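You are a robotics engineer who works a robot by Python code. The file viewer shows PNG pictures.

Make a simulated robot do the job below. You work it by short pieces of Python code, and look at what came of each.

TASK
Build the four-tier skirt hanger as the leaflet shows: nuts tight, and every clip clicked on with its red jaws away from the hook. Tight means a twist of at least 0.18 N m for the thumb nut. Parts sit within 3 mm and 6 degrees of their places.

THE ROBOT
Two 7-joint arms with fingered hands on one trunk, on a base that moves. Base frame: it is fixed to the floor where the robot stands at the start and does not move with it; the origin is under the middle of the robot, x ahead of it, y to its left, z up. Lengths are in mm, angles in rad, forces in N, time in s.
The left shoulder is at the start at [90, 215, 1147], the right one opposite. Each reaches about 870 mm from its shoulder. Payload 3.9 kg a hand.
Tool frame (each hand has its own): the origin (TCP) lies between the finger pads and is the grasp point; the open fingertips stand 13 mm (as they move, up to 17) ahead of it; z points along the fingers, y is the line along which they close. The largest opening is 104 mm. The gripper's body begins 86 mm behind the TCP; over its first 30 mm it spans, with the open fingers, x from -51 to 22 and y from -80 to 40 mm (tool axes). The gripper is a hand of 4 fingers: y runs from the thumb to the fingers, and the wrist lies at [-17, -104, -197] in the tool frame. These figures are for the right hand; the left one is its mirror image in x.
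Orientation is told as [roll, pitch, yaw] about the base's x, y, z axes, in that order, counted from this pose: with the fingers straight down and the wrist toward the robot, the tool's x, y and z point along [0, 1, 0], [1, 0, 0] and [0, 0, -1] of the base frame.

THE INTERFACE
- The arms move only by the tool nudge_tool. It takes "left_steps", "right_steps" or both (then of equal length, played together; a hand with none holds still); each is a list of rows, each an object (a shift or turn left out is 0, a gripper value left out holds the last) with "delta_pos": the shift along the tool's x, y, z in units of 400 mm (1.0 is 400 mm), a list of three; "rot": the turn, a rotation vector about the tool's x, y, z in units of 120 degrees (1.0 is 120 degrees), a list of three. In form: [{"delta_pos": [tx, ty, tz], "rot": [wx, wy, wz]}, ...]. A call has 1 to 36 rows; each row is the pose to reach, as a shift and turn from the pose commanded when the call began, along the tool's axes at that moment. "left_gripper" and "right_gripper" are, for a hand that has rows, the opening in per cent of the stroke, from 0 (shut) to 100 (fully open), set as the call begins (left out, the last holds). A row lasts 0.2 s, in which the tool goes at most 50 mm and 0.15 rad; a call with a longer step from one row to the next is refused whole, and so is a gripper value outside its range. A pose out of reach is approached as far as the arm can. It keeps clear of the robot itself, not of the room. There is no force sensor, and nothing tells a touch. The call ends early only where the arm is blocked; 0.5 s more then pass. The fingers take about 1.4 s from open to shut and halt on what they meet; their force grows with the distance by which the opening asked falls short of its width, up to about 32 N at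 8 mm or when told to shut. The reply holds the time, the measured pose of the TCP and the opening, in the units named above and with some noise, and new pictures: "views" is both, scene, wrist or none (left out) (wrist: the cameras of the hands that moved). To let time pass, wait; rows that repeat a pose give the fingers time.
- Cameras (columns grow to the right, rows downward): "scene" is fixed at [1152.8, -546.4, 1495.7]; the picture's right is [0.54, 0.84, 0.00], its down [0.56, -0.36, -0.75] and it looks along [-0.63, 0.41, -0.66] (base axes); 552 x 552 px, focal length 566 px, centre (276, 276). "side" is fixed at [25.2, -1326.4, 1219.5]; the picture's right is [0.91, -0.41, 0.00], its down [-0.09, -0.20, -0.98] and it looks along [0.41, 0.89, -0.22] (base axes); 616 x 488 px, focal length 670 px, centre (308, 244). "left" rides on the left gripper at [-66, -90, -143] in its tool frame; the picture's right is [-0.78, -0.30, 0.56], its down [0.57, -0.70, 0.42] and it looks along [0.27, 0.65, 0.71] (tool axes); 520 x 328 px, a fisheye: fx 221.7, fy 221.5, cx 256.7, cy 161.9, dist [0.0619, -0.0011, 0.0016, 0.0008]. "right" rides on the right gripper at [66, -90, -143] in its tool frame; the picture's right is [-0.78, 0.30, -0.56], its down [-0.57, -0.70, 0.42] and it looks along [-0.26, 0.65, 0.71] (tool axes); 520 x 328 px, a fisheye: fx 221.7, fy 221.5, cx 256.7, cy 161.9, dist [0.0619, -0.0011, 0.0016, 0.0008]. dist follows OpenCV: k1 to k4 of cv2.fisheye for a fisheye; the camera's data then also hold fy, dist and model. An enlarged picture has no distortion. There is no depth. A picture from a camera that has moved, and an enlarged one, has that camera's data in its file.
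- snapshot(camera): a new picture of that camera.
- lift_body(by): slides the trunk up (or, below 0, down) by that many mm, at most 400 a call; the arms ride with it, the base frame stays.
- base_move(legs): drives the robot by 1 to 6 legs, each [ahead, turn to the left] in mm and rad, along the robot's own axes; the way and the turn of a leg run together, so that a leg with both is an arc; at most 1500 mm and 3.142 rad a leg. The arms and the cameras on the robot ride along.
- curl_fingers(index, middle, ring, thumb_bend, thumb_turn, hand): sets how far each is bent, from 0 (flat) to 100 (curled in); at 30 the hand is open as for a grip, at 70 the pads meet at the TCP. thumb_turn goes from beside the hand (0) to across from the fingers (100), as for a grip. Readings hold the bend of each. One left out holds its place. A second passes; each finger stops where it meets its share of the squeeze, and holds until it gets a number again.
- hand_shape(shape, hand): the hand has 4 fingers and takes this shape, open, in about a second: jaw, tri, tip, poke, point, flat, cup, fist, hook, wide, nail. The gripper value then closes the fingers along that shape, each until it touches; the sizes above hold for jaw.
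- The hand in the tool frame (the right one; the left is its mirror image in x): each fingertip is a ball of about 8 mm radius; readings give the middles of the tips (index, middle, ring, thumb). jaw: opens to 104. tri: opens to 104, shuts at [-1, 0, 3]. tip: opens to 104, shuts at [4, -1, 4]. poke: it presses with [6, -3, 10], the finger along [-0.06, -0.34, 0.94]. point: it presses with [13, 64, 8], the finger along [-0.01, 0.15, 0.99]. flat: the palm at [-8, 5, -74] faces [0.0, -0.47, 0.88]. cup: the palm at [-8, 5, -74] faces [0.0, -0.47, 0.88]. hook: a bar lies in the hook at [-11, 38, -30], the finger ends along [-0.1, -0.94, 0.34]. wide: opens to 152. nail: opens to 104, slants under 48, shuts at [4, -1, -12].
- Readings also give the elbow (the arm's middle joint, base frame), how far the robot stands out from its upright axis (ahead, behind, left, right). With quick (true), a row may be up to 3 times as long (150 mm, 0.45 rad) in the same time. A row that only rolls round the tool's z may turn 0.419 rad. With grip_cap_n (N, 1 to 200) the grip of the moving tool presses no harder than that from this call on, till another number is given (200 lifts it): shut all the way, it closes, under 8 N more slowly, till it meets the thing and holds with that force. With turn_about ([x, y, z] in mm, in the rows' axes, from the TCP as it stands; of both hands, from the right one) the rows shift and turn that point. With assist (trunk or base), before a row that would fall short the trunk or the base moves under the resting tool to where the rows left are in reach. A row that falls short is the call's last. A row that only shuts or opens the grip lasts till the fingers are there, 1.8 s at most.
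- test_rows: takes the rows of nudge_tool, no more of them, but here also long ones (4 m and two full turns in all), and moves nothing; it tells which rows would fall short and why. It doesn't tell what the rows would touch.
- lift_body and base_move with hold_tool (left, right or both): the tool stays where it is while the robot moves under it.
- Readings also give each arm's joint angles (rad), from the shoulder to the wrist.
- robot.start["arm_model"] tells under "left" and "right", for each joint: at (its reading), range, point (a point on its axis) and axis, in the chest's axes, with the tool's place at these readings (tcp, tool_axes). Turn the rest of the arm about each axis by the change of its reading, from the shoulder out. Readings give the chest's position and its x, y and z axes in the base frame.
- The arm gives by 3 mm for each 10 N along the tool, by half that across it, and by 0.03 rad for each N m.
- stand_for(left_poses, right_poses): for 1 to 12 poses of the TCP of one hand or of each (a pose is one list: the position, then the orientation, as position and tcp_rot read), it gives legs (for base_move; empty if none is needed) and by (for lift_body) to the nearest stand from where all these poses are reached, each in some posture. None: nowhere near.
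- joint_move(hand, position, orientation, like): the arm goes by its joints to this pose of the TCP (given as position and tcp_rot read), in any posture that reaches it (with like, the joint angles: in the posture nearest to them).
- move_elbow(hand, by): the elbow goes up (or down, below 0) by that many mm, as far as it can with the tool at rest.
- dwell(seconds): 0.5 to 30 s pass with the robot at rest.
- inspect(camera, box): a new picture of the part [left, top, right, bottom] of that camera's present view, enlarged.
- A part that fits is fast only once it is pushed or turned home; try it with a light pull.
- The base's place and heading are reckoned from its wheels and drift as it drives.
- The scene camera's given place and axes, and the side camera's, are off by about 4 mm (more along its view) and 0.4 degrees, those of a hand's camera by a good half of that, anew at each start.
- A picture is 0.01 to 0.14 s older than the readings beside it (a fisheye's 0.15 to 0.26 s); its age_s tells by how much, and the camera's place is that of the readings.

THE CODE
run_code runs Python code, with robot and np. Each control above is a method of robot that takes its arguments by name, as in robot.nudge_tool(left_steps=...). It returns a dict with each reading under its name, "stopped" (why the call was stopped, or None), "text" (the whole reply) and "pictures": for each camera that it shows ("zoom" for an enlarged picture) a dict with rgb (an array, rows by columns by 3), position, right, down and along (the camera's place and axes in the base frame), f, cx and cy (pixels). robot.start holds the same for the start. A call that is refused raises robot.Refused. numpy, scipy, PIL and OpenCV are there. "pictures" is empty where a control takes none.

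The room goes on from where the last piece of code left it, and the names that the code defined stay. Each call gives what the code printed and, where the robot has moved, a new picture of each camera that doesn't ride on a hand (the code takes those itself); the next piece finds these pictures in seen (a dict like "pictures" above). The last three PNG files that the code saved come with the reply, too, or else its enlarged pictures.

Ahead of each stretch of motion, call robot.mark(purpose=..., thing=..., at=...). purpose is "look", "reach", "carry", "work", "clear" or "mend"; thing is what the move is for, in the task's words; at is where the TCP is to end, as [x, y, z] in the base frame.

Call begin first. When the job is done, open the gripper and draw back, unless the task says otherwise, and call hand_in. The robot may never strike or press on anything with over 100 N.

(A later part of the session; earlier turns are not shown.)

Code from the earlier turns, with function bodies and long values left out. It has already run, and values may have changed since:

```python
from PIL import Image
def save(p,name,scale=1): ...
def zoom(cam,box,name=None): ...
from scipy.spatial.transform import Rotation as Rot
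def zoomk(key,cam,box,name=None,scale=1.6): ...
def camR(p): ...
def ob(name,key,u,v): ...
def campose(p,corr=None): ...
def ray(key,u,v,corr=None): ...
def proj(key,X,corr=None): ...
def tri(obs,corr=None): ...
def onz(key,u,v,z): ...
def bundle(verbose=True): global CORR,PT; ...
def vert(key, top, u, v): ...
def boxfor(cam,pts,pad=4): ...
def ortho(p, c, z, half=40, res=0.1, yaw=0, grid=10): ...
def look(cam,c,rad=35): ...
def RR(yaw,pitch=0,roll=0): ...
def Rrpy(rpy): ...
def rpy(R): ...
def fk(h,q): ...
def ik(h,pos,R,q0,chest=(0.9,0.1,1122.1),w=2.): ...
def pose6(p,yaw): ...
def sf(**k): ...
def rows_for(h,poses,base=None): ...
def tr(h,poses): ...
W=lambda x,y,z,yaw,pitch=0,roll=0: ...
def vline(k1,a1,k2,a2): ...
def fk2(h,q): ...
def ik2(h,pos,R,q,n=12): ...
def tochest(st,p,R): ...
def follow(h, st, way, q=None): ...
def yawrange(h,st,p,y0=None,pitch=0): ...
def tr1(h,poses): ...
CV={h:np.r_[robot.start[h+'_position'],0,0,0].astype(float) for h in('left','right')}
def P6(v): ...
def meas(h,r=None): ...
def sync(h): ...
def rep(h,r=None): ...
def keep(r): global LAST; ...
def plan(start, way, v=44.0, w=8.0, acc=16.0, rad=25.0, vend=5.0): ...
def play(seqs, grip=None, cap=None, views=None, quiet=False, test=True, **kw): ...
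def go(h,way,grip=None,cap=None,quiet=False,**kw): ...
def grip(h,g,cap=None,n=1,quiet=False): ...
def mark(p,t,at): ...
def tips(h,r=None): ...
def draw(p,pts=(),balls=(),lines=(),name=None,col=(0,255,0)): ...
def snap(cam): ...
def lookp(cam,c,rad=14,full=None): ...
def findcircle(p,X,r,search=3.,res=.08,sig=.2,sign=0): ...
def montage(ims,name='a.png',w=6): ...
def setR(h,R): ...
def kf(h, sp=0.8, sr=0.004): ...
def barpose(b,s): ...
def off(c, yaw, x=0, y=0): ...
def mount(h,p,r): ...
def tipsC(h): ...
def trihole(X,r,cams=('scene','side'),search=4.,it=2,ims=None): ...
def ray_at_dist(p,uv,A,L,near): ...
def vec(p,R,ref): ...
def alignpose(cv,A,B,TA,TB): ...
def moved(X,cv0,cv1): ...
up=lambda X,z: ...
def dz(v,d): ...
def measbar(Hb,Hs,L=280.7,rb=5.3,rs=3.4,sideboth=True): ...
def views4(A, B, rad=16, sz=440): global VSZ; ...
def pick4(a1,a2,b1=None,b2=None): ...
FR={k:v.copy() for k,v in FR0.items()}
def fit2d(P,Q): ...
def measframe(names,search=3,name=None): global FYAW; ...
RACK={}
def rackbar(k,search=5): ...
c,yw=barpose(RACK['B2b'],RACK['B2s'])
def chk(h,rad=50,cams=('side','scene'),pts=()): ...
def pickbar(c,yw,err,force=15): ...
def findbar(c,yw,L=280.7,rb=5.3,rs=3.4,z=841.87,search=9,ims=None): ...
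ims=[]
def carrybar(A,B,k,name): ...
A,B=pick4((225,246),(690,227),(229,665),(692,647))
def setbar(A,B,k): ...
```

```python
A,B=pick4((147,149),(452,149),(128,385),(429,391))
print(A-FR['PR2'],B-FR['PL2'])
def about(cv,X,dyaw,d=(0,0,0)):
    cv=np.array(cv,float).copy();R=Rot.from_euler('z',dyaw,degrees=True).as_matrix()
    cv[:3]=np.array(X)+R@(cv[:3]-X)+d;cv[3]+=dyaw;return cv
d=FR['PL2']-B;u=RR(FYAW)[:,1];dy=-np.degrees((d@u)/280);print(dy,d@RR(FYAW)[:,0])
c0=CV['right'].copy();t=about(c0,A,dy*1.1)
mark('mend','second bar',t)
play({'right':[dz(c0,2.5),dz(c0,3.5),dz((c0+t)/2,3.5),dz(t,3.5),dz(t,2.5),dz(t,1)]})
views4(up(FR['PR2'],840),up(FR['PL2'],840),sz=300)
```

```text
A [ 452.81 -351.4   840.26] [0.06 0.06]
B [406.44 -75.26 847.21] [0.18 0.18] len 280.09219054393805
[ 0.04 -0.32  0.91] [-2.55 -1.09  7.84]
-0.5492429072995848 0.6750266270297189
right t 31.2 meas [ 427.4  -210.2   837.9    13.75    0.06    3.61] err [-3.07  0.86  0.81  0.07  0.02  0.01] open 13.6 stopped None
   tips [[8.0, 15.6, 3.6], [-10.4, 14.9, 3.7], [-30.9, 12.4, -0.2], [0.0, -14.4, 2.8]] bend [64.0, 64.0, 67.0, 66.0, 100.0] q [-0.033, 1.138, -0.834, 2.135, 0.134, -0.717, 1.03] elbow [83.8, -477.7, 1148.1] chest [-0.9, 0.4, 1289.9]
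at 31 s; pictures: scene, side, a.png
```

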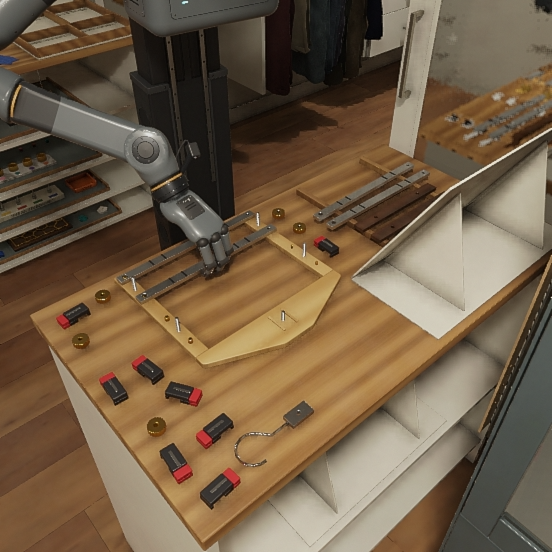

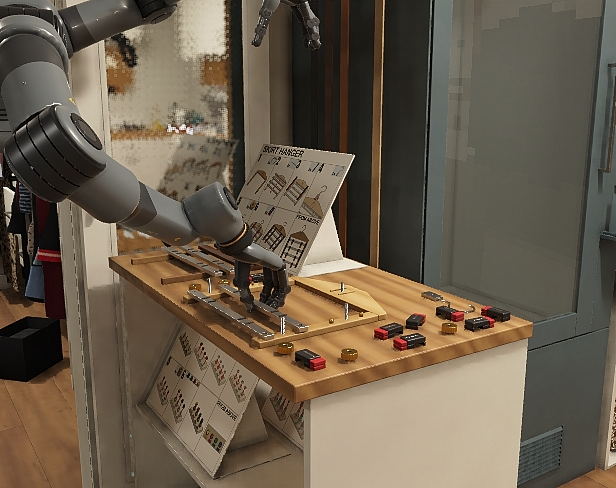

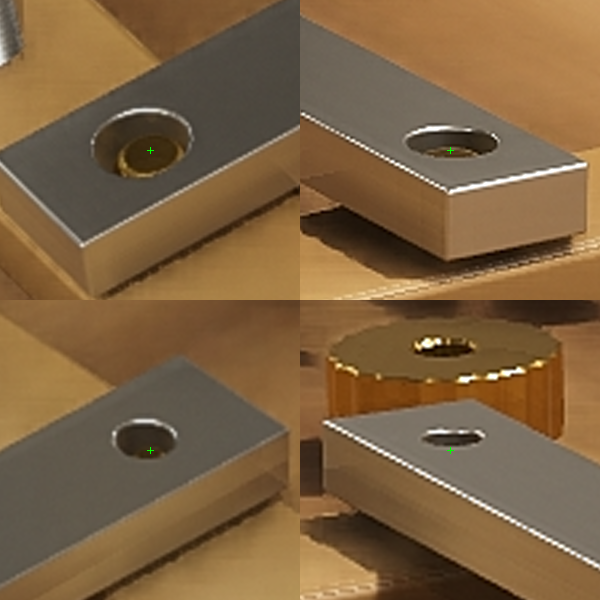

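```python
def release_and_reach(name,nextname,c,yw,opening=26):
    c0=CV['right'].copy();mark('clear',name,dz(c0,50))
    play({'right':[dz(c0,-1),dz(c0,-1),dz(c0,0),dz(c0,6),dz(c0,20)]},grip=opening,quiet=True)
    g=off(c,yw,2,1);mark('reach',nextname,[*g,840])
    go('right',[dz(c0,54),(*off(c,yw,-30,-3),890,yw,0,4),((g[0]+2.3,g[1]-.5,856,yw,0,4),20)],rad=25,vend=10)
c,yw=barpose(RACK['B3b'],RACK['B3s'])
release_and_reach('second bar','third bar',c,yw)
views4(up(FR['PR2'],840),up(FR['PL2'],840),sz=220);Image.open('a.png').save('c.png')
chk('right',cams=('side',))
measframe(['SR1','SR2','SL2','SH','PR3','PR4','PL3','PL4']);
```

```text
right t 35.9 meas [399.3  178.2  857.     8.14   0.     3.67] err [-4.1   0.64  1.    0.31  0.   -0.33] open 27.1 stopped None
   tips [[10.0, 22.0, 4.9], [-10.9, 22.3, 3.6], [-30.6, 20.6, 0.3], [-0.8, -23.4, 2.9]] bend [60.0, 60.0, 60.0, 60.0, 100.0] q [0.414, 0.033, -1.312, 1.569, -0.215, -1.393, 1.361] elbow [194.1, -194.2, 1029.7] chest [0.2, 0.0, 1292.6]
frame yaw 9.03 moved [ 0.05 -0.17  0.  ] [ 0.17 -0.32  0.  ] used ['SR1', 'SR2', 'SL2', 'SH', 'PR3', 'PR4', 'PL3', 'PL4'] [0.19 0.04 0.2  0.09 0.19 0.27 0.17 0.08]
at 36 s; pictures: scene, side, c.png, a.png
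```

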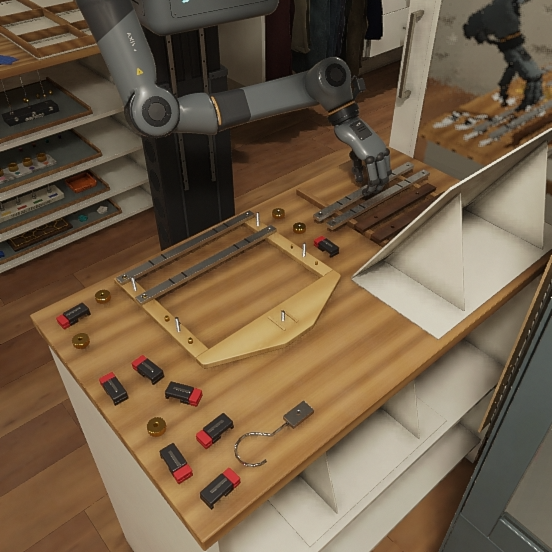

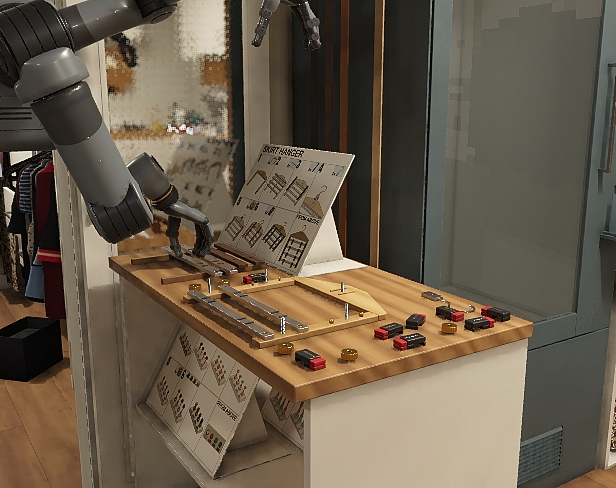

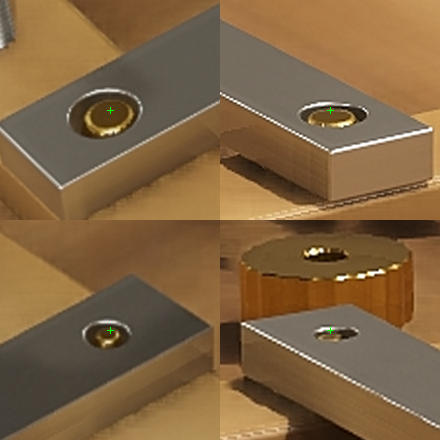

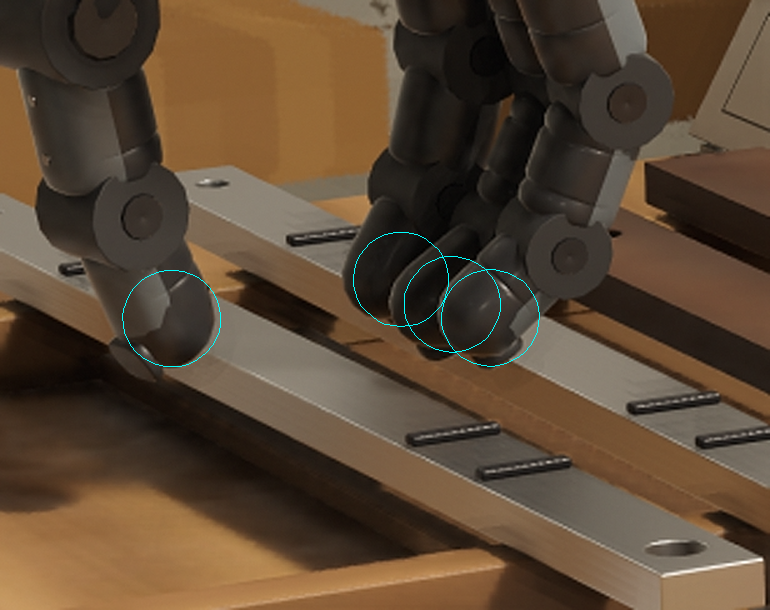

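```python
pickbar(c,yw,(-1.7,.4,1.2))
ims=[];A,B=findbar(off(c,yw,0,-11),yw-4,ims=ims);montage(ims,'b.png')
assert abs(np.linalg.norm(A-B)-280.7)<1.3
carrybar(A,B,3,'third bar')
```

```text
right t 38.7 meas [386.8  176.9  839.6    8.19   0.     3.78] err [-4.11  0.88  0.5   0.37  0.   -0.22] open 13.1 stopped None
   tips [[8.2, 15.2, 5.0], [-11.6, 13.5, 4.4], [-29.6, 11.9, 0.3], [0.1, -14.7, 2.7]] bend [64.0, 65.0, 67.0, 65.0, 100.0] q [0.396, 0.045, -1.353, 1.553, -0.237, -1.367, 1.405] elbow [187.5, -200.8, 1023.4] chest [-0.0, -0.4, 1292.5]
bar (array([388.68, 175.64, 841.87]), np.float64(1.5141002916265904)) len 280.8730480794138
[ 497.21 -202.12  849.23   15.31    0.      4.  ]
right t 42.8 meas [ 495.7  -202.    848.8    15.18   -0.11    4.01] err [-1.51  0.12 -0.43 -0.12 -0.11  0.01] open 13.0 stopped None
   tips [[8.2, 15.2, 5.0], [-10.5, 13.7, 3.2], [-29.7, 11.1, 0.0], [0.1, -14.7, 2.7]] bend [65.0, 66.0, 68.0, 65.0, 100.0] q [0.145, 1.021, -0.819, 2.0, 0.346, -0.764, 0.846] elbow [124.9, -455.5, 1127.6] chest [1.5, 0.8, 1292.5]
at 43 s; pictures: scene, side, b.png, a.png
```

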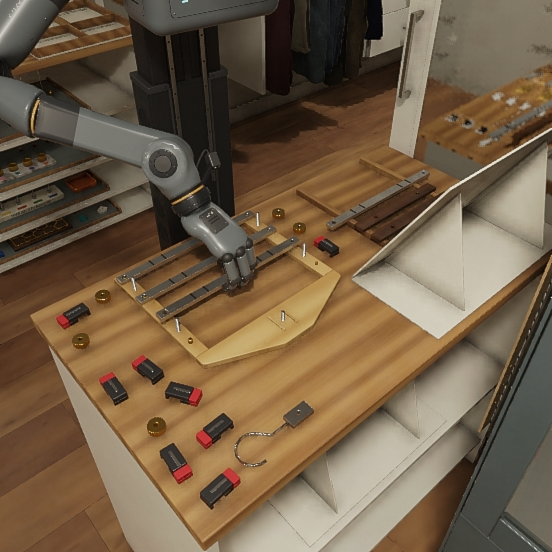

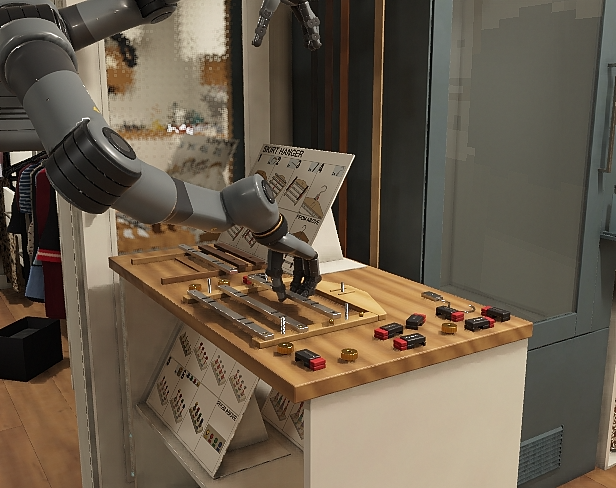

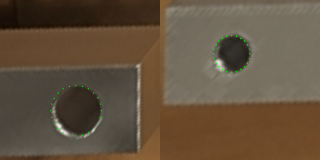

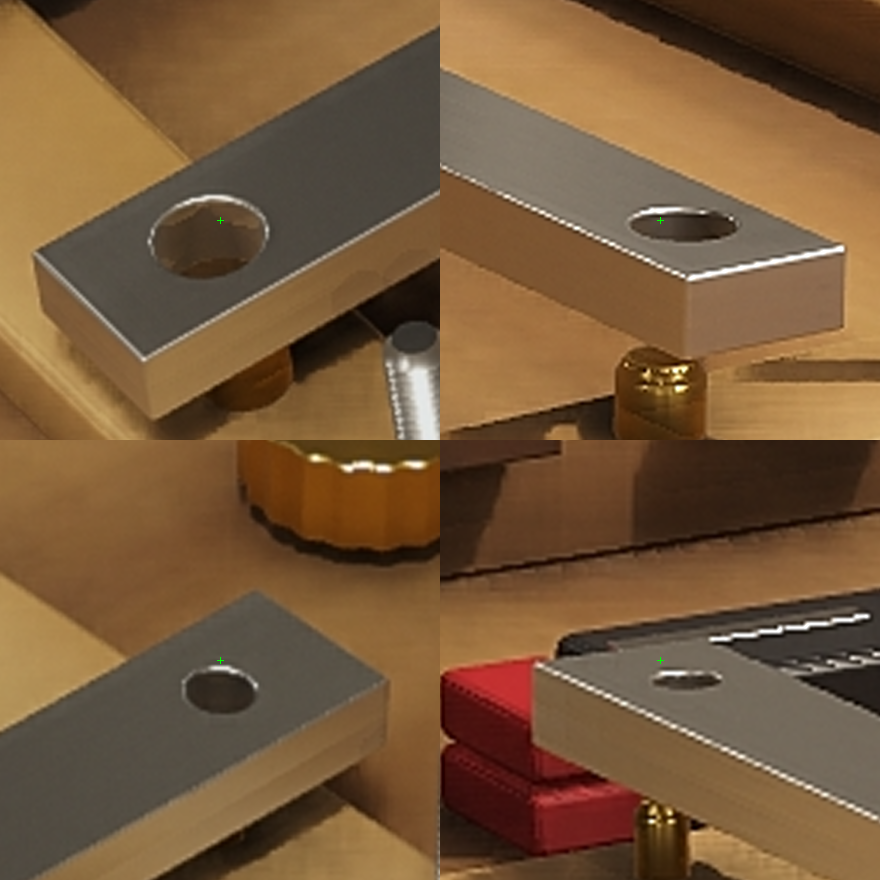

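```python
A,B=pick4((209,237),(685,224),(220,689),(686,679))
def trim(A,B,k,z=849.3):
    print('off',A-FR['PR%d'%k],B-FR['PL%d'%k]);cv0=CV['right'].copy();TA,TB=up(FR['PR%d'%k],z),up(FR['PL%d'%k],z)
    t=alignpose(cv0,A,B,TA,TB);go('right',[(t,2.5)],vend=2);views4(TA,TB,rad=15,sz=300)
trim(A,B,3)
```

```text
A [ 518.49 -342.87  852.02] [0.09 0.09]
B [475.09 -65.81 850.39] [0.08 0.08] len 280.4386775220359
off [ 1.55 -1.8  12.6 ] [ 1.94 -1.3  11.07]
right t 43.5 meas [ 493.3  -199.5   847.5    15.76    0.23    4.24] err [-2.15  1.05  0.16  0.35  0.27 -0.09] open 13.0 stopped None
   tips [[8.2, 15.2, 5.0], [-10.5, 13.7, 3.2], [-29.7, 11.1, 0.0], [0.1, -14.7, 2.7]] bend [65.0, 66.0, 68.0, 65.0, 100.0] q [0.148, 1.023, -0.824, 1.997, 0.36, -0.757, 0.836] elbow [128.0, -459.4, 1127.9] chest [1.4, 0.9, 1292.5]
at 44 s; pictures: scene, side, a.png
```

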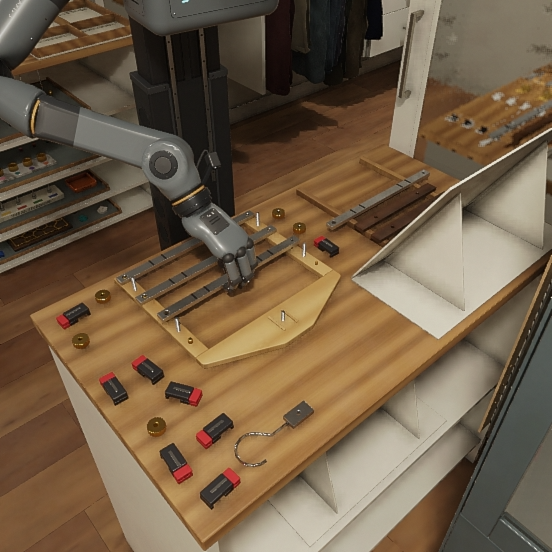

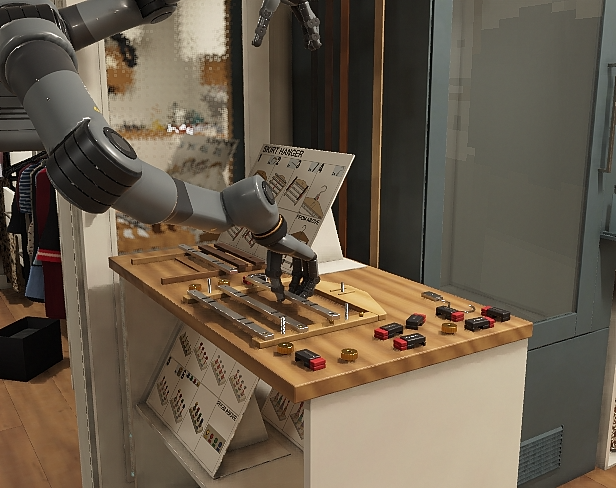

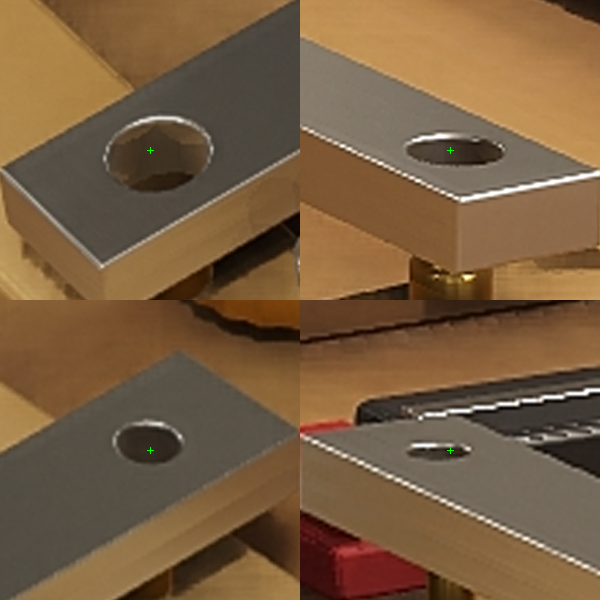

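```python
A,B=pick4((159,153),(455,149),(148,441),(438,450))
def lower(A,B,k,gain=.7):
    print('off',A-FR['PR%d'%k],B-FR['PL%d'%k]);cv0=CV['right'].copy()
    t=alignpose(cv0,A,B,up(FR['PR%d'%k],A[2]),up(FR['PL%d'%k],B[2]));t=cv0+(t-cv0)*gain;h=(A[2]+B[2])/2-840
    go('right',[(dz(t,-1),2),(dz(t,-h-.3),3.5)],rad=.5,vend=2)
    views4(up(FR['PR%d'%k],840),up(FR['PL%d'%k],840),sz=220)
lower(A,B,3)
```

```text
A [ 517.74 -340.5   849.16] [0.05 0.05]
B [472.02 -63.99 849.37] [0.09 0.09] len 280.2650398868663
off [0.79 0.57 9.74] [-1.13  0.52 10.06]
right t 44.6 meas [ 493.7  -200.6   839.3    15.13    0.23    4.3 ] err [-1.88  0.34  1.53 -0.    0.27 -0.03] open 13.0 stopped None
   tips [[8.2, 15.2, 5.0], [-10.5, 13.7, 3.2], [-29.7, 11.1, 0.0], [0.1, -14.7, 2.7]] bend [65.0, 66.0, 68.0, 65.0, 100.0] q [0.145, 1.005, -0.827, 1.972, 0.344, -0.749, 0.84] elbow [126.3, -455.1, 1125.1] chest [1.4, 0.9, 1292.5]
at 45 s; pictures: scene, side, a.png
```

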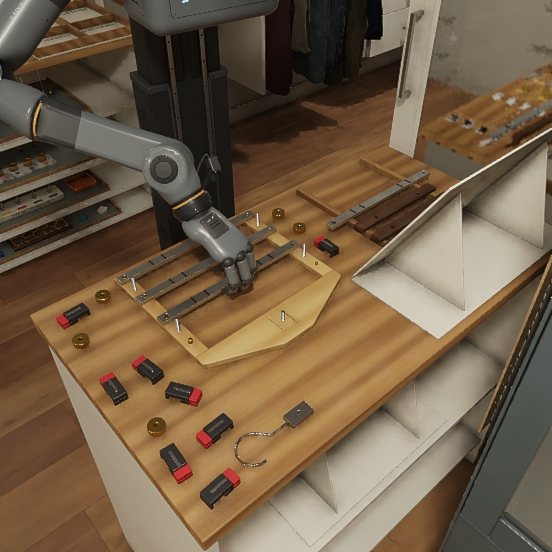

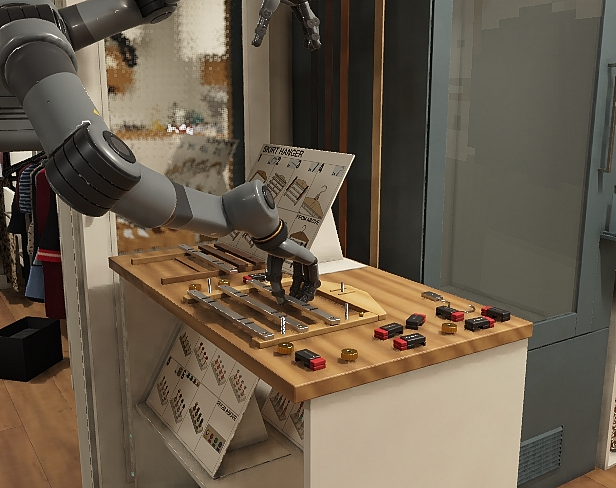

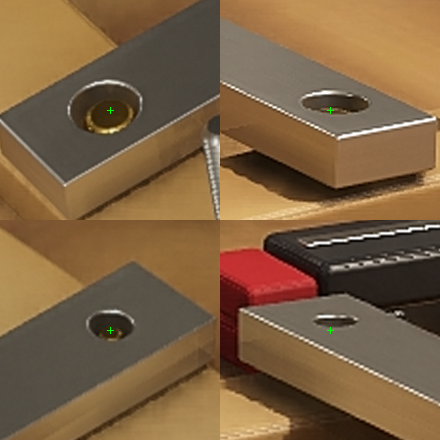

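```python
e=(onz('s1',829,735,832)+onz('s1',727,803,832))/2;print('rail end beyond pin 4',(e-PT['PR4'])@RR(9.14)[:,1])
c,yw=barpose(RACK['B4b'],RACK['B4s'])
release_and_reach('third bar','fourth bar',np.r_[off(c,yw,0,-3),0],yw)
views4(up(FR['PR3'],840),up(FR['PL3'],840),sz=200);Image.open('a.png').save('c.png')
chk('right',cams=('side',))
measframe(['SR1','SR2','SL1','SL2','SH','PR4','PL4']);
```

```text
rail end beyond pin 4 30.82612301834697
right t 49.3 meas [439.6  183.3  857.1    8.25   0.17   3.9 ] err [-3.48  0.25  1.1   0.44  0.17 -0.1 ] open 25.8 stopped None
   tips [[8.5, 20.4, 4.3], [-11.2, 22.0, 3.8], [-30.5, 21.0, 0.1], [0.2, -21.6, 3.5]] bend [60.0, 59.0, 60.0, 60.0, 100.0] q [0.511, 0.01, -1.271, 1.47, -0.129, -1.335, 1.351] elbow [223.8, -187.8, 1043.6] chest [1.4, 1.1, 1292.8]
frame yaw 9.03 moved [0.05 0.   0.  ] [0.03 0.03 0.  ] used ['SR1', 'SR2', 'SL1', 'SL2', 'SH', 'PR4', 'PL4'] [0.14 0.06 0.09 0.2  0.03 0.32 0.04]
at 49 s; pictures: scene, side, c.png, a.png
```

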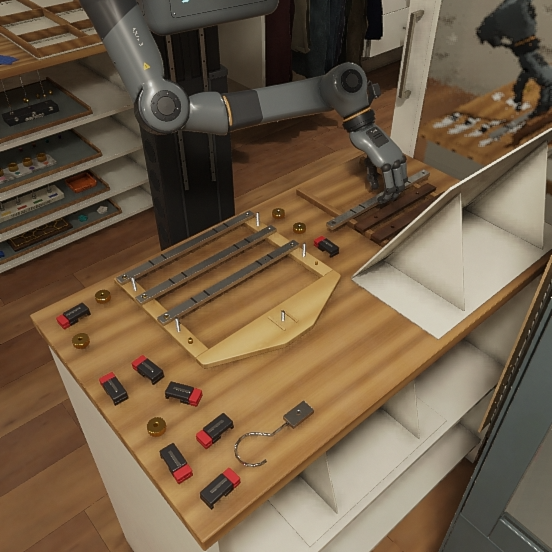

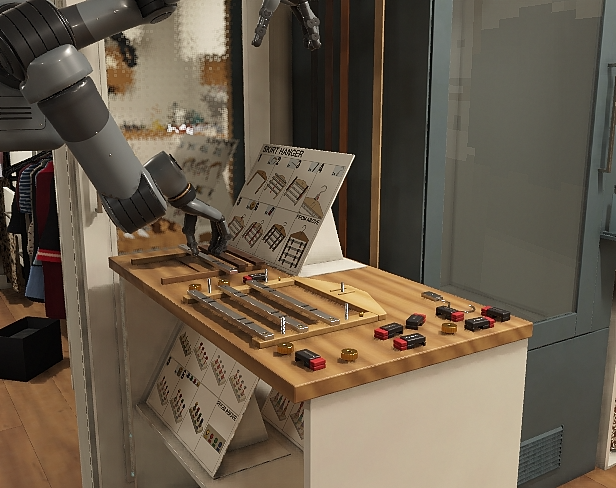

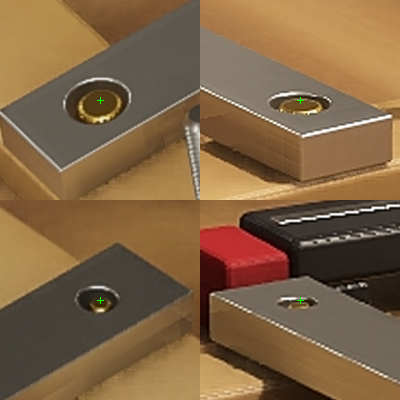

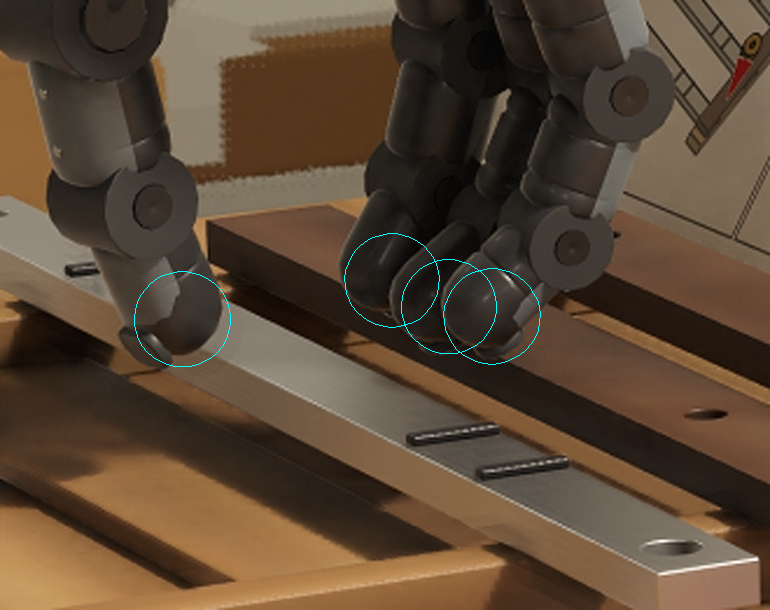

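```python
e=np.array((-1.2,.3,1.4))
P=lambda y,z:np.r_[np.r_[off(c,yw,2,y),z]-e,yw,0,4]
go('right',[(P(-2.5,846.3),7),(P(-10.5,843.7),5),(P(-14,840.3),4)],rad=2,vend=3,quiet=True)
grip('right',0,cap=15)
ims=[];A,B=findbar(off(c,yw,0,-14),yw-5,ims=ims);montage(ims,'b.png')
assert abs(np.linalg.norm(A-B)-280.7)<1.3
carrybar(A+[1,-1,0],B+[1,-1,0],4,'fourth bar')
```

```text
right t 52.0 meas [427.6  181.   839.5    8.25   0.17   3.9 ] err [-2.49 -0.62  0.6   0.44  0.17 -0.1 ] open 15.0 stopped None
   tips [[8.4, 15.3, 4.6], [-11.7, 15.1, 3.8], [-31.4, 13.3, 0.4], [0.2, -14.5, 2.3]] bend [64.0, 65.0, 66.0, 64.0, 100.0] q [0.476, 0.017, -1.304, 1.456, -0.164, -1.307, 1.382] elbow [210.0, -186.6, 1036.5] chest [1.3, 1.1, 1292.8]
bar (array([429.16, 179.89, 841.87]), np.float64(4.094475787082018)) len 280.87967172887505
[ 558.87 -189.84  849.03   12.7     0.      4.  ]
right t 56.0 meas [ 557.5  -188.5   849.2    12.66    0.      4.01] err [-1.37  1.34  0.17 -0.04  0.    0.01] open 14.9 stopped None
   tips [[8.4, 15.3, 4.6], [-11.7, 15.1, 3.8], [-30.6, 14.3, 0.0], [0.2, -14.5, 2.3]] bend [64.0, 65.0, 66.0, 64.0, 100.0] q [0.305, 0.881, -0.826, 1.812, 0.429, -0.815, 0.784] elbow [169.9, -429.0, 1110.1] chest [1.3, 0.8, 1292.6]
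at 56 s; pictures: scene, side, b.png, a.png
```

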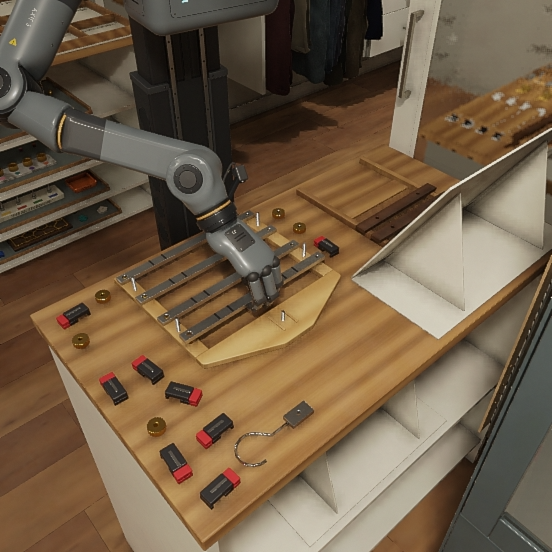

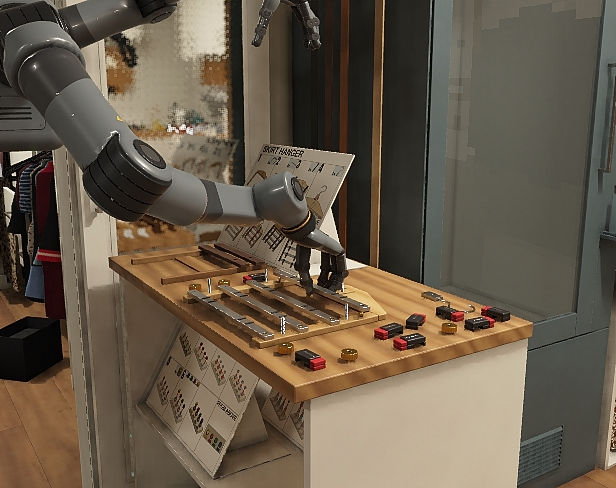

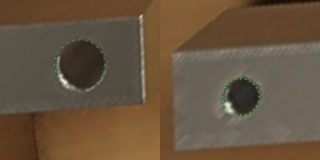

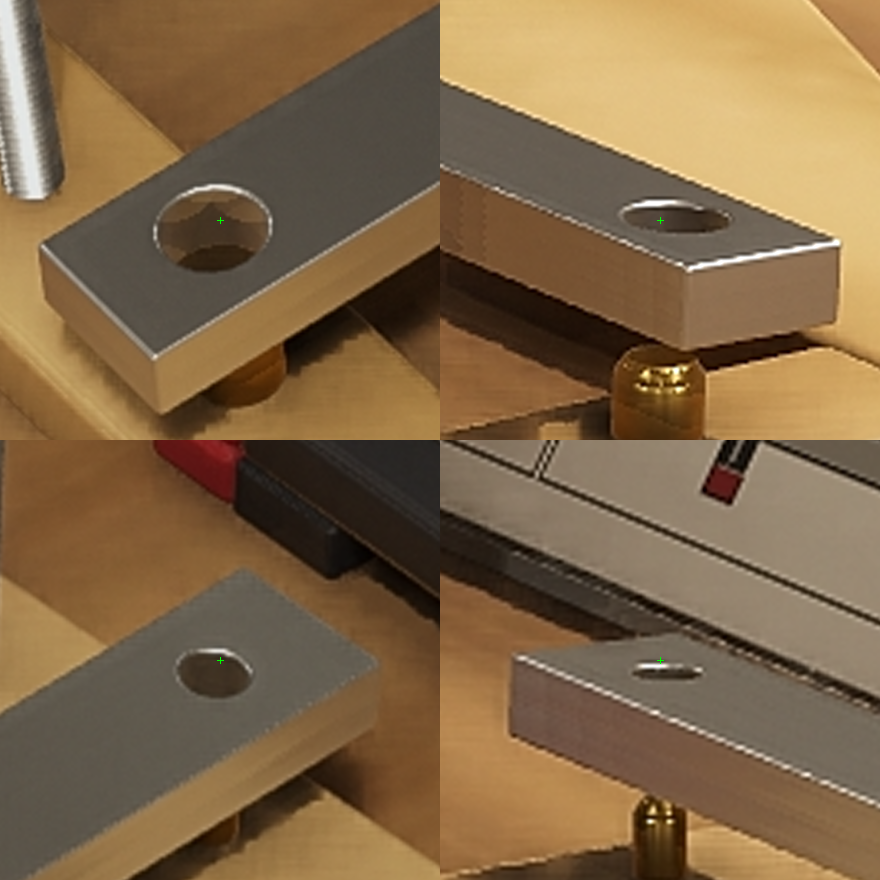

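```python
A,B=pick4((213,228),(675,216),(214,673),(667,672))
lower(A,B,4,gain=.6)
```

```text
A [ 582.01 -331.96  852.54] [0.05 0.05]
B [537.61 -55.11 851.06] [0.01 0.01] len 280.39567139573603
off [ 0.96 -1.11 13.15] [ 0.32 -0.85 11.74]
right t 57.1 meas [ 556.6  -189.4   837.5    12.66    0.      4.01] err [-1.89 -0.15  0.57  0.03 -0.    0.01] open 14.2 stopped None
   tips [[8.4, 15.3, 4.6], [-11.7, 15.1, 3.8], [-30.8, 13.3, 0.0], [-0.8, -14.7, 2.2]] bend [65.0, 65.0, 66.0, 65.0, 100.0] q [0.298, 0.86, -0.836, 1.78, 0.408, -0.794, 0.785] elbow [170.6, -424.2, 1105.3] chest [1.4, 0.9, 1292.6]
at 57 s; pictures: scene, side, a.png
```

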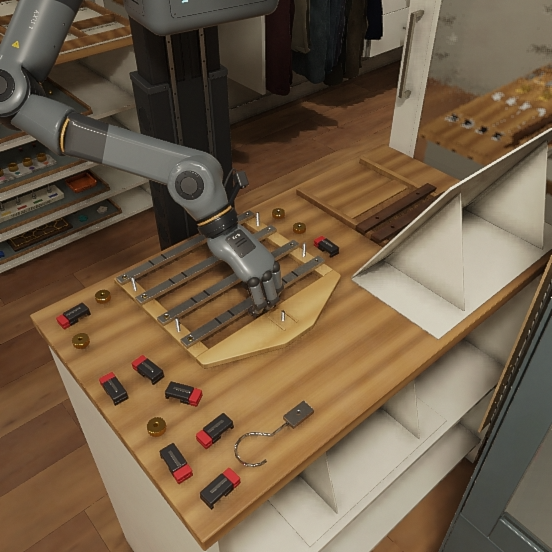

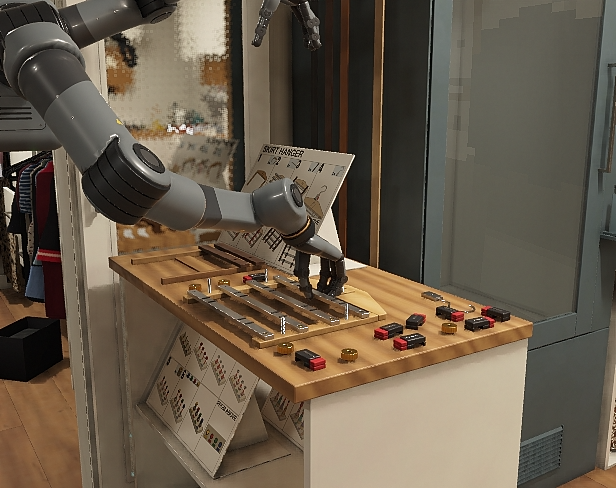

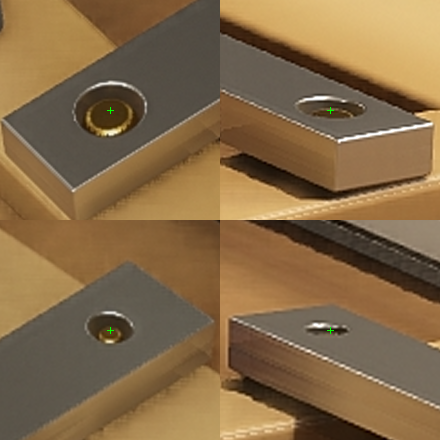

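```python
PT['T2s']=PT['T2b']+(PT['T1s']-PT['T1b'])
ims=[];c,yw=rackbar('T1',search=3)
a=[W(540,-150,900,10),W(484,187,900,8),W(484,187,841,8,0,4),W(460,150,900,8,0,4)]
print(tr1('right',a+[W(485,-346,900,-75,0,4),W(485,-346,846,-75,0,4)]))
print(tr1('right',a+[W(485,-346,900,105,0,4),W(485,-346,846,105,0,4)]))
print(tr1('right',a+[W(440,-70,900,105,0,4),W(440,-70,846,105,0,4)]))
release_and_reach('fourth bar','first strip',np.r_[off(c,yw,0,-6.5),0],yw,opening=22)
```

```text
T1 [2.94 0.54 0.  ] [1.34 0.14 0.  ] (array([487.44, 188.18, 841.76]), np.float64(8.53456874606222))
right: row 1, 2, 3, 4, 5, 6 (row 1: the arm is stretched; short by 107.0 mm and 0.035 rad; the last pose is in reach with the trunk moved by -250.0 mm
right: row 1, 2, 3, 4, 5, 6 (row 1: the arm is stretched; short by 107.0 mm and 0.035 rad; the last pose is in reach with the trunk moved by -350.0 mm
right: row 1, 2, 3, 4, 5, 6 (row 1: the arm is stretched; short by 107.0 mm and 0.035 rad; the last pose is in reach with the trunk moved by -350.0 mm
right t 61.5 meas [479.9  190.2  856.6    8.65   0.29   3.84] err [-4.1   1.36  0.6   0.12  0.29 -0.16] open 23.3 stopped None
   tips [[9.3, 18.6, 4.1], [-11.2, 19.8, 4.4], [-31.0, 18.7, -0.5], [0.4, -20.0, 2.9]] bend [61.0, 61.0, 61.0, 61.0, 100.0] q [0.604, -0.021, -1.23, 1.347, -0.051, -1.264, 1.325] elbow [241.2, -169.7, 1057.3] chest [-0.1, -0.1, 1291.3]
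at 62 s; pictures: scene, side, 452_zoom.png, 454_zoom.png
```

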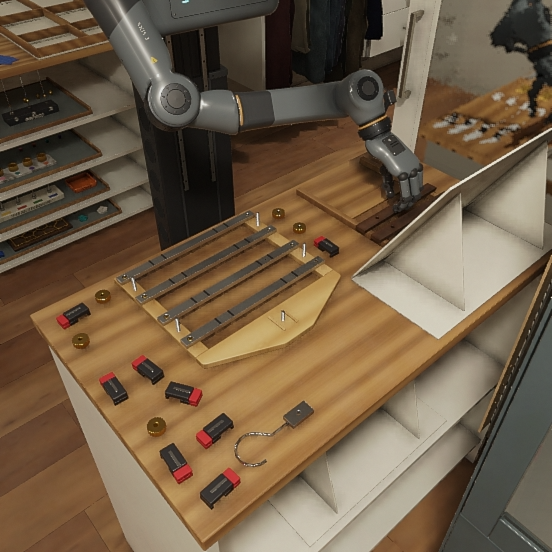

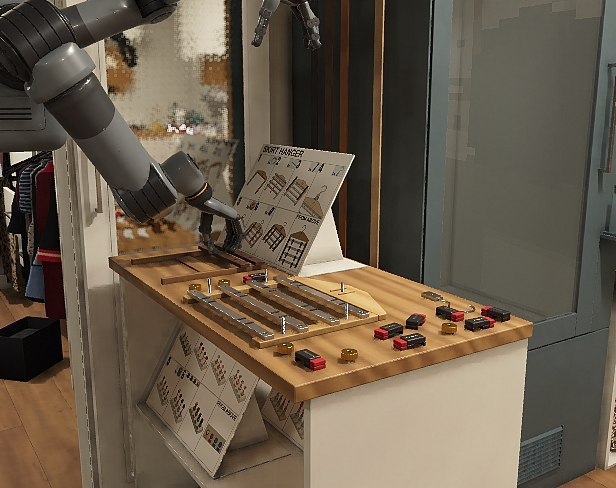

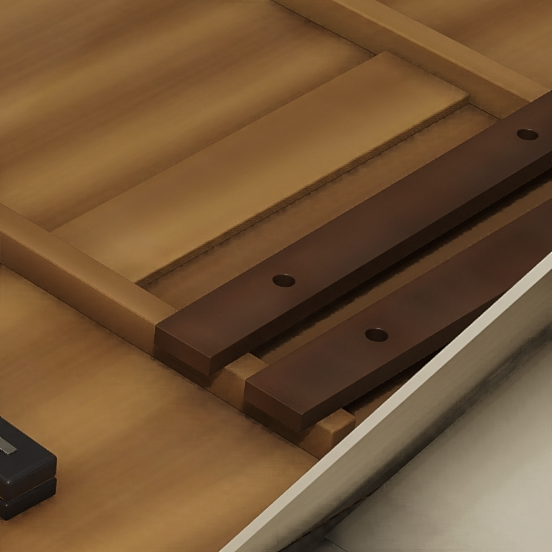

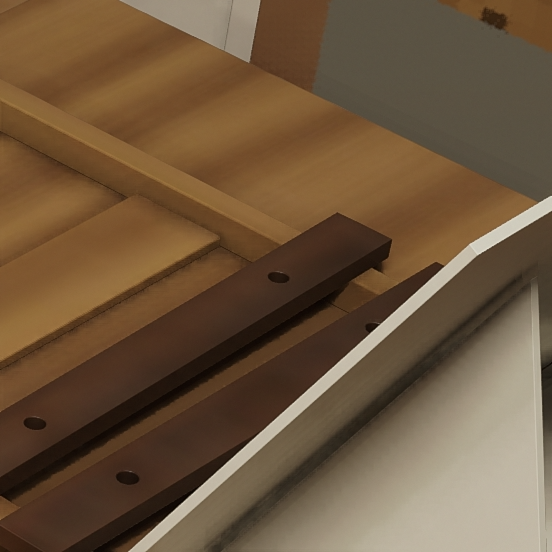

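```python
def tr(h,poses):
    try: return robot.test_rows(**{h+'_steps':rows_for(h,poses,P6(CV[h]))})['text']
    except robot.Refused as e: return 'REF '+str(e)
a=[W(470,187,841,8,0,4),W(460,150,900,8,0,4)]
print(tr1('right',a+[W(485,-346,900,-75,0,4),W(485,-346,846,-75,0,4)]))
print(tr1('right',a+[W(485,-346,900,105,0,4),W(485,-346,846,105,0,4)]))
print(tr1('right',a+[W(440,-70,900,105,0,4),W(440,-70,846,105,0,4)]))
views4(up(FR['PR4'],840),up(FR['PL4'],840),sz=200);Image.open('a.png').save('c.png')
chk('right',cams=('side',))
measframe(['SR1','SR2','SL1','SL2','SH']);
X=PT['T2b'];p=lookp('scene',X);Y,im=findcircle(p,X,3.8,search=5);print('T2b',Y-X)
```

```text
every row is in reach
every row is in reach
every row is in reach
frame yaw 9.03 moved [-0.05  0.05  0.  ] [-0.05  0.04  0.  ] used ['SR1', 'SR2', 'SL1', 'SL2', 'SH'] [0.15 0.03 0.13 0.16 0.11]
T2b [ 0.06 -0.1   0.  ]
at 62 s; pictures: scene, side, c.png, a.png
```

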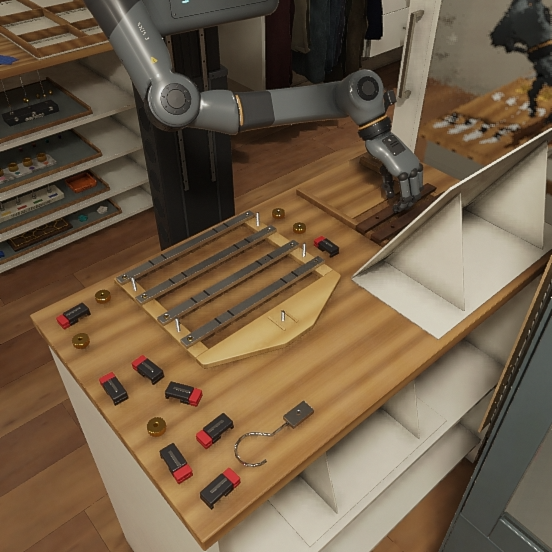

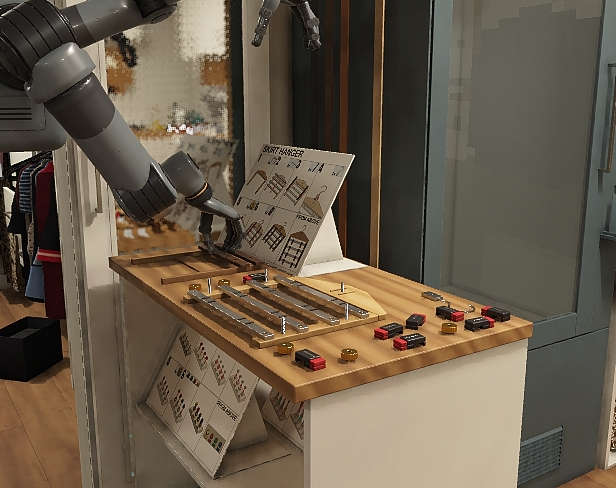

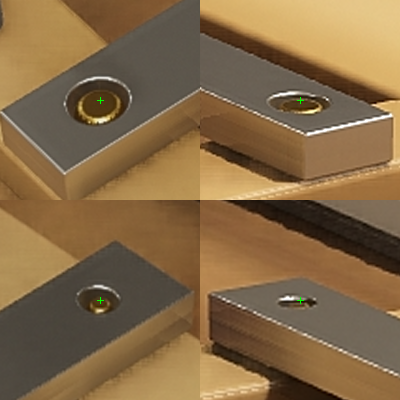

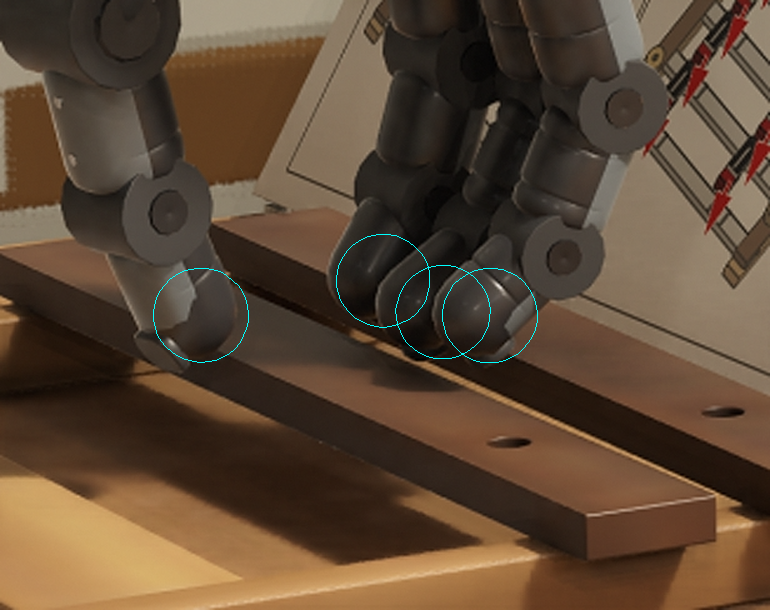

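```python
e=np.array((-1.8,.3,.8))
P=lambda y,z:np.r_[np.r_[off(c,yw,3,y),z]-e,yw,0,4]
mark('reach','first strip',P(-18,840.3))
play({'right':[P(-5,855),P(-4.5,852),P(-4.5,849.3),P(-7.5,849),P(-11,849),P(-11,847),P(-11,845),P(-14.5,843.5),P(-18,841.7),P(-19,840.3)]},grip=31,quiet=True)
grip('right',0,cap=15)
ims=[];A,B=findbar(off(c,yw,0,-19),yw-4,L=130.6,rb=3.8,rs=3.8,z=841.8,search=6,ims=ims);montage(ims,'b.png')
chk('right',cams=('side',))
```

```text
right t 64.9 meas [466.9  189.1  840.2    8.65   0.17   4.01] err [-3.1   1.08  0.7   0.12  0.17  0.01] open 19.9 stopped None
   tips [[9.0, 18.2, 4.4], [-11.3, 16.8, 3.9], [-31.3, 15.8, 1.1], [-0.5, -18.4, 3.3]] bend [62.0, 63.0, 64.0, 62.0, 100.0] q [0.565, -0.017, -1.26, 1.34, -0.087, -1.243, 1.353] elbow [229.4, -173.8, 1050.3] chest [-0.2, -0.4, 1291.3]
bar (array([467.9 , 188.21, 841.8 ]), np.float64(4.8027756833020305)) len 135.26614372510127
at 65 s; pictures: scene, side, b.png, a.png
```

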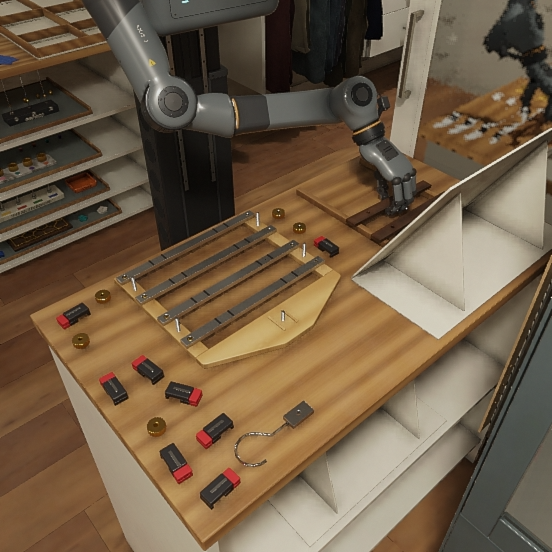

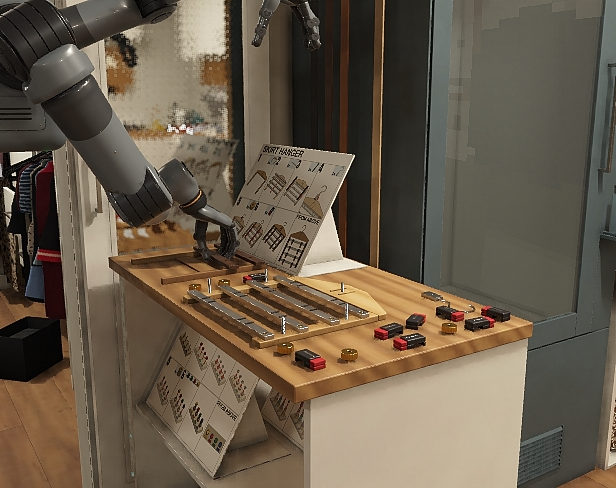

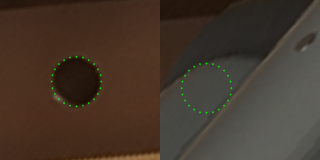

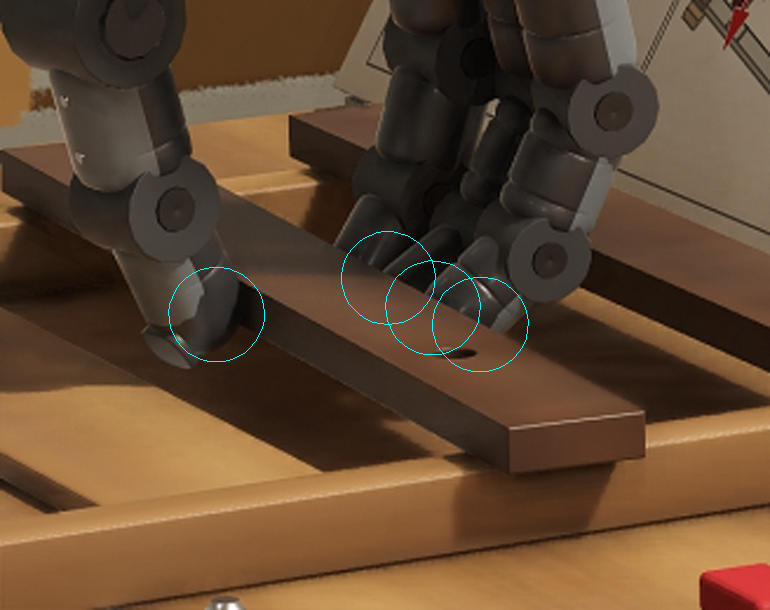

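```python
print(A)
Xe=np.r_[off(A,yw-4,180,0),841.8];print(Xe)
p=lookp('scene',Xe,30);im1=ortho(p,Xe,841.8,half=24,res=.12,yaw=yw-4,grid=6)
Xs=np.r_[off(A,yw-4,130.4,0),841.8]
p=lookp('right',Xs,24);im2=ortho(p,Xs,841.8,half=24,res=.12,yaw=yw-4,grid=6);Y,_=findcircle(p,Xs,3.8,search=5);print(Y-Xs)
Image.fromarray(np.hstack([im1,im2])).save('a.png')
p=snap('right');p['scale']=1.5;draw(p,pts=[A,Xs],name='b.png');
```

```text
[473.56 120.81 841.8 ]
[459.33 300.25 841.8 ]
[-4.1  0.3  0. ]
at 65 s; pictures: a.png, b.png
```

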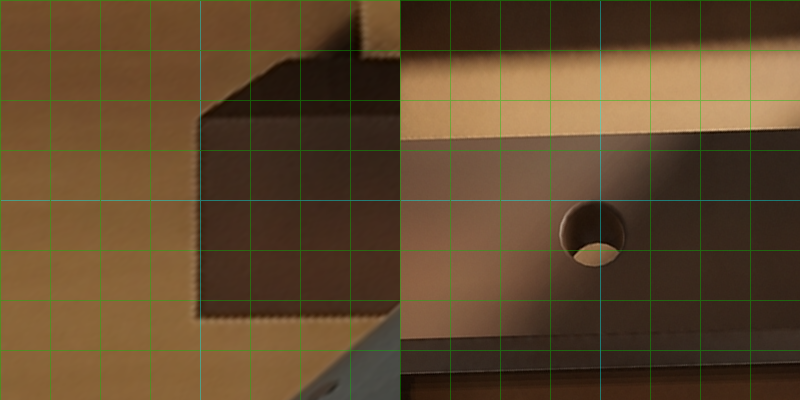

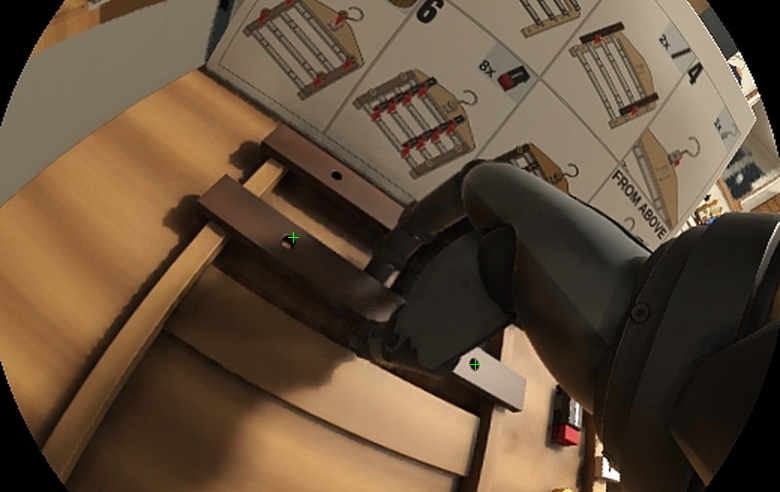

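```python
B=np.r_[off(A,5.2,130.4,0),841.8]
cv0=CV['right'].copy();TA,TB=up(FR['SR1'],874),up(FR['SR2'],874)
tgt=alignpose(cv0,A+[1,-.7,0],B+[1,-.7,0],TA,TB);print(tgt)
mark('carry','first strip',dz(tgt,-26))
a=cv0+(tgt-cv0)*.15;a[2]=896;a[3]=cv0[3]-4;a[0]=455
go('right',[(dz(cv0,14),8),(dz(cv0,40)+[-4,0,0,0,0,0],25),(a,40),dz(tgt,24),(tgt,10)],rad=20)
views4(TA,TB,rad=20)
p=snap('right');p['scale']=1.5;draw(p,pts=[TA,TB],name='b.png');
```

```text
[ 487.97 -347.48  871.7   -77.67    0.      4.  ]
right t 69.7 meas [ 487.   -348.3   871.8   -77.41   -0.11    3.95] err [-0.97 -0.82  0.1   0.27 -0.11 -0.05] open 18.1 stopped None
   tips [[7.7, 17.0, 4.1], [-11.1, 15.7, 3.9], [-31.1, 15.0, 0.9], [-0.5, -18.4, 3.3]] bend [63.0, 64.0, 64.0, 62.0, 100.0] q [0.035, 0.565, -0.44, 1.847, -0.12, -1.731, 1.833] elbow [104.9, -367.3, 1043.6] chest [0.3, -0.8, 1291.6]
at 70 s; pictures: scene, side, a.png, b.png
```

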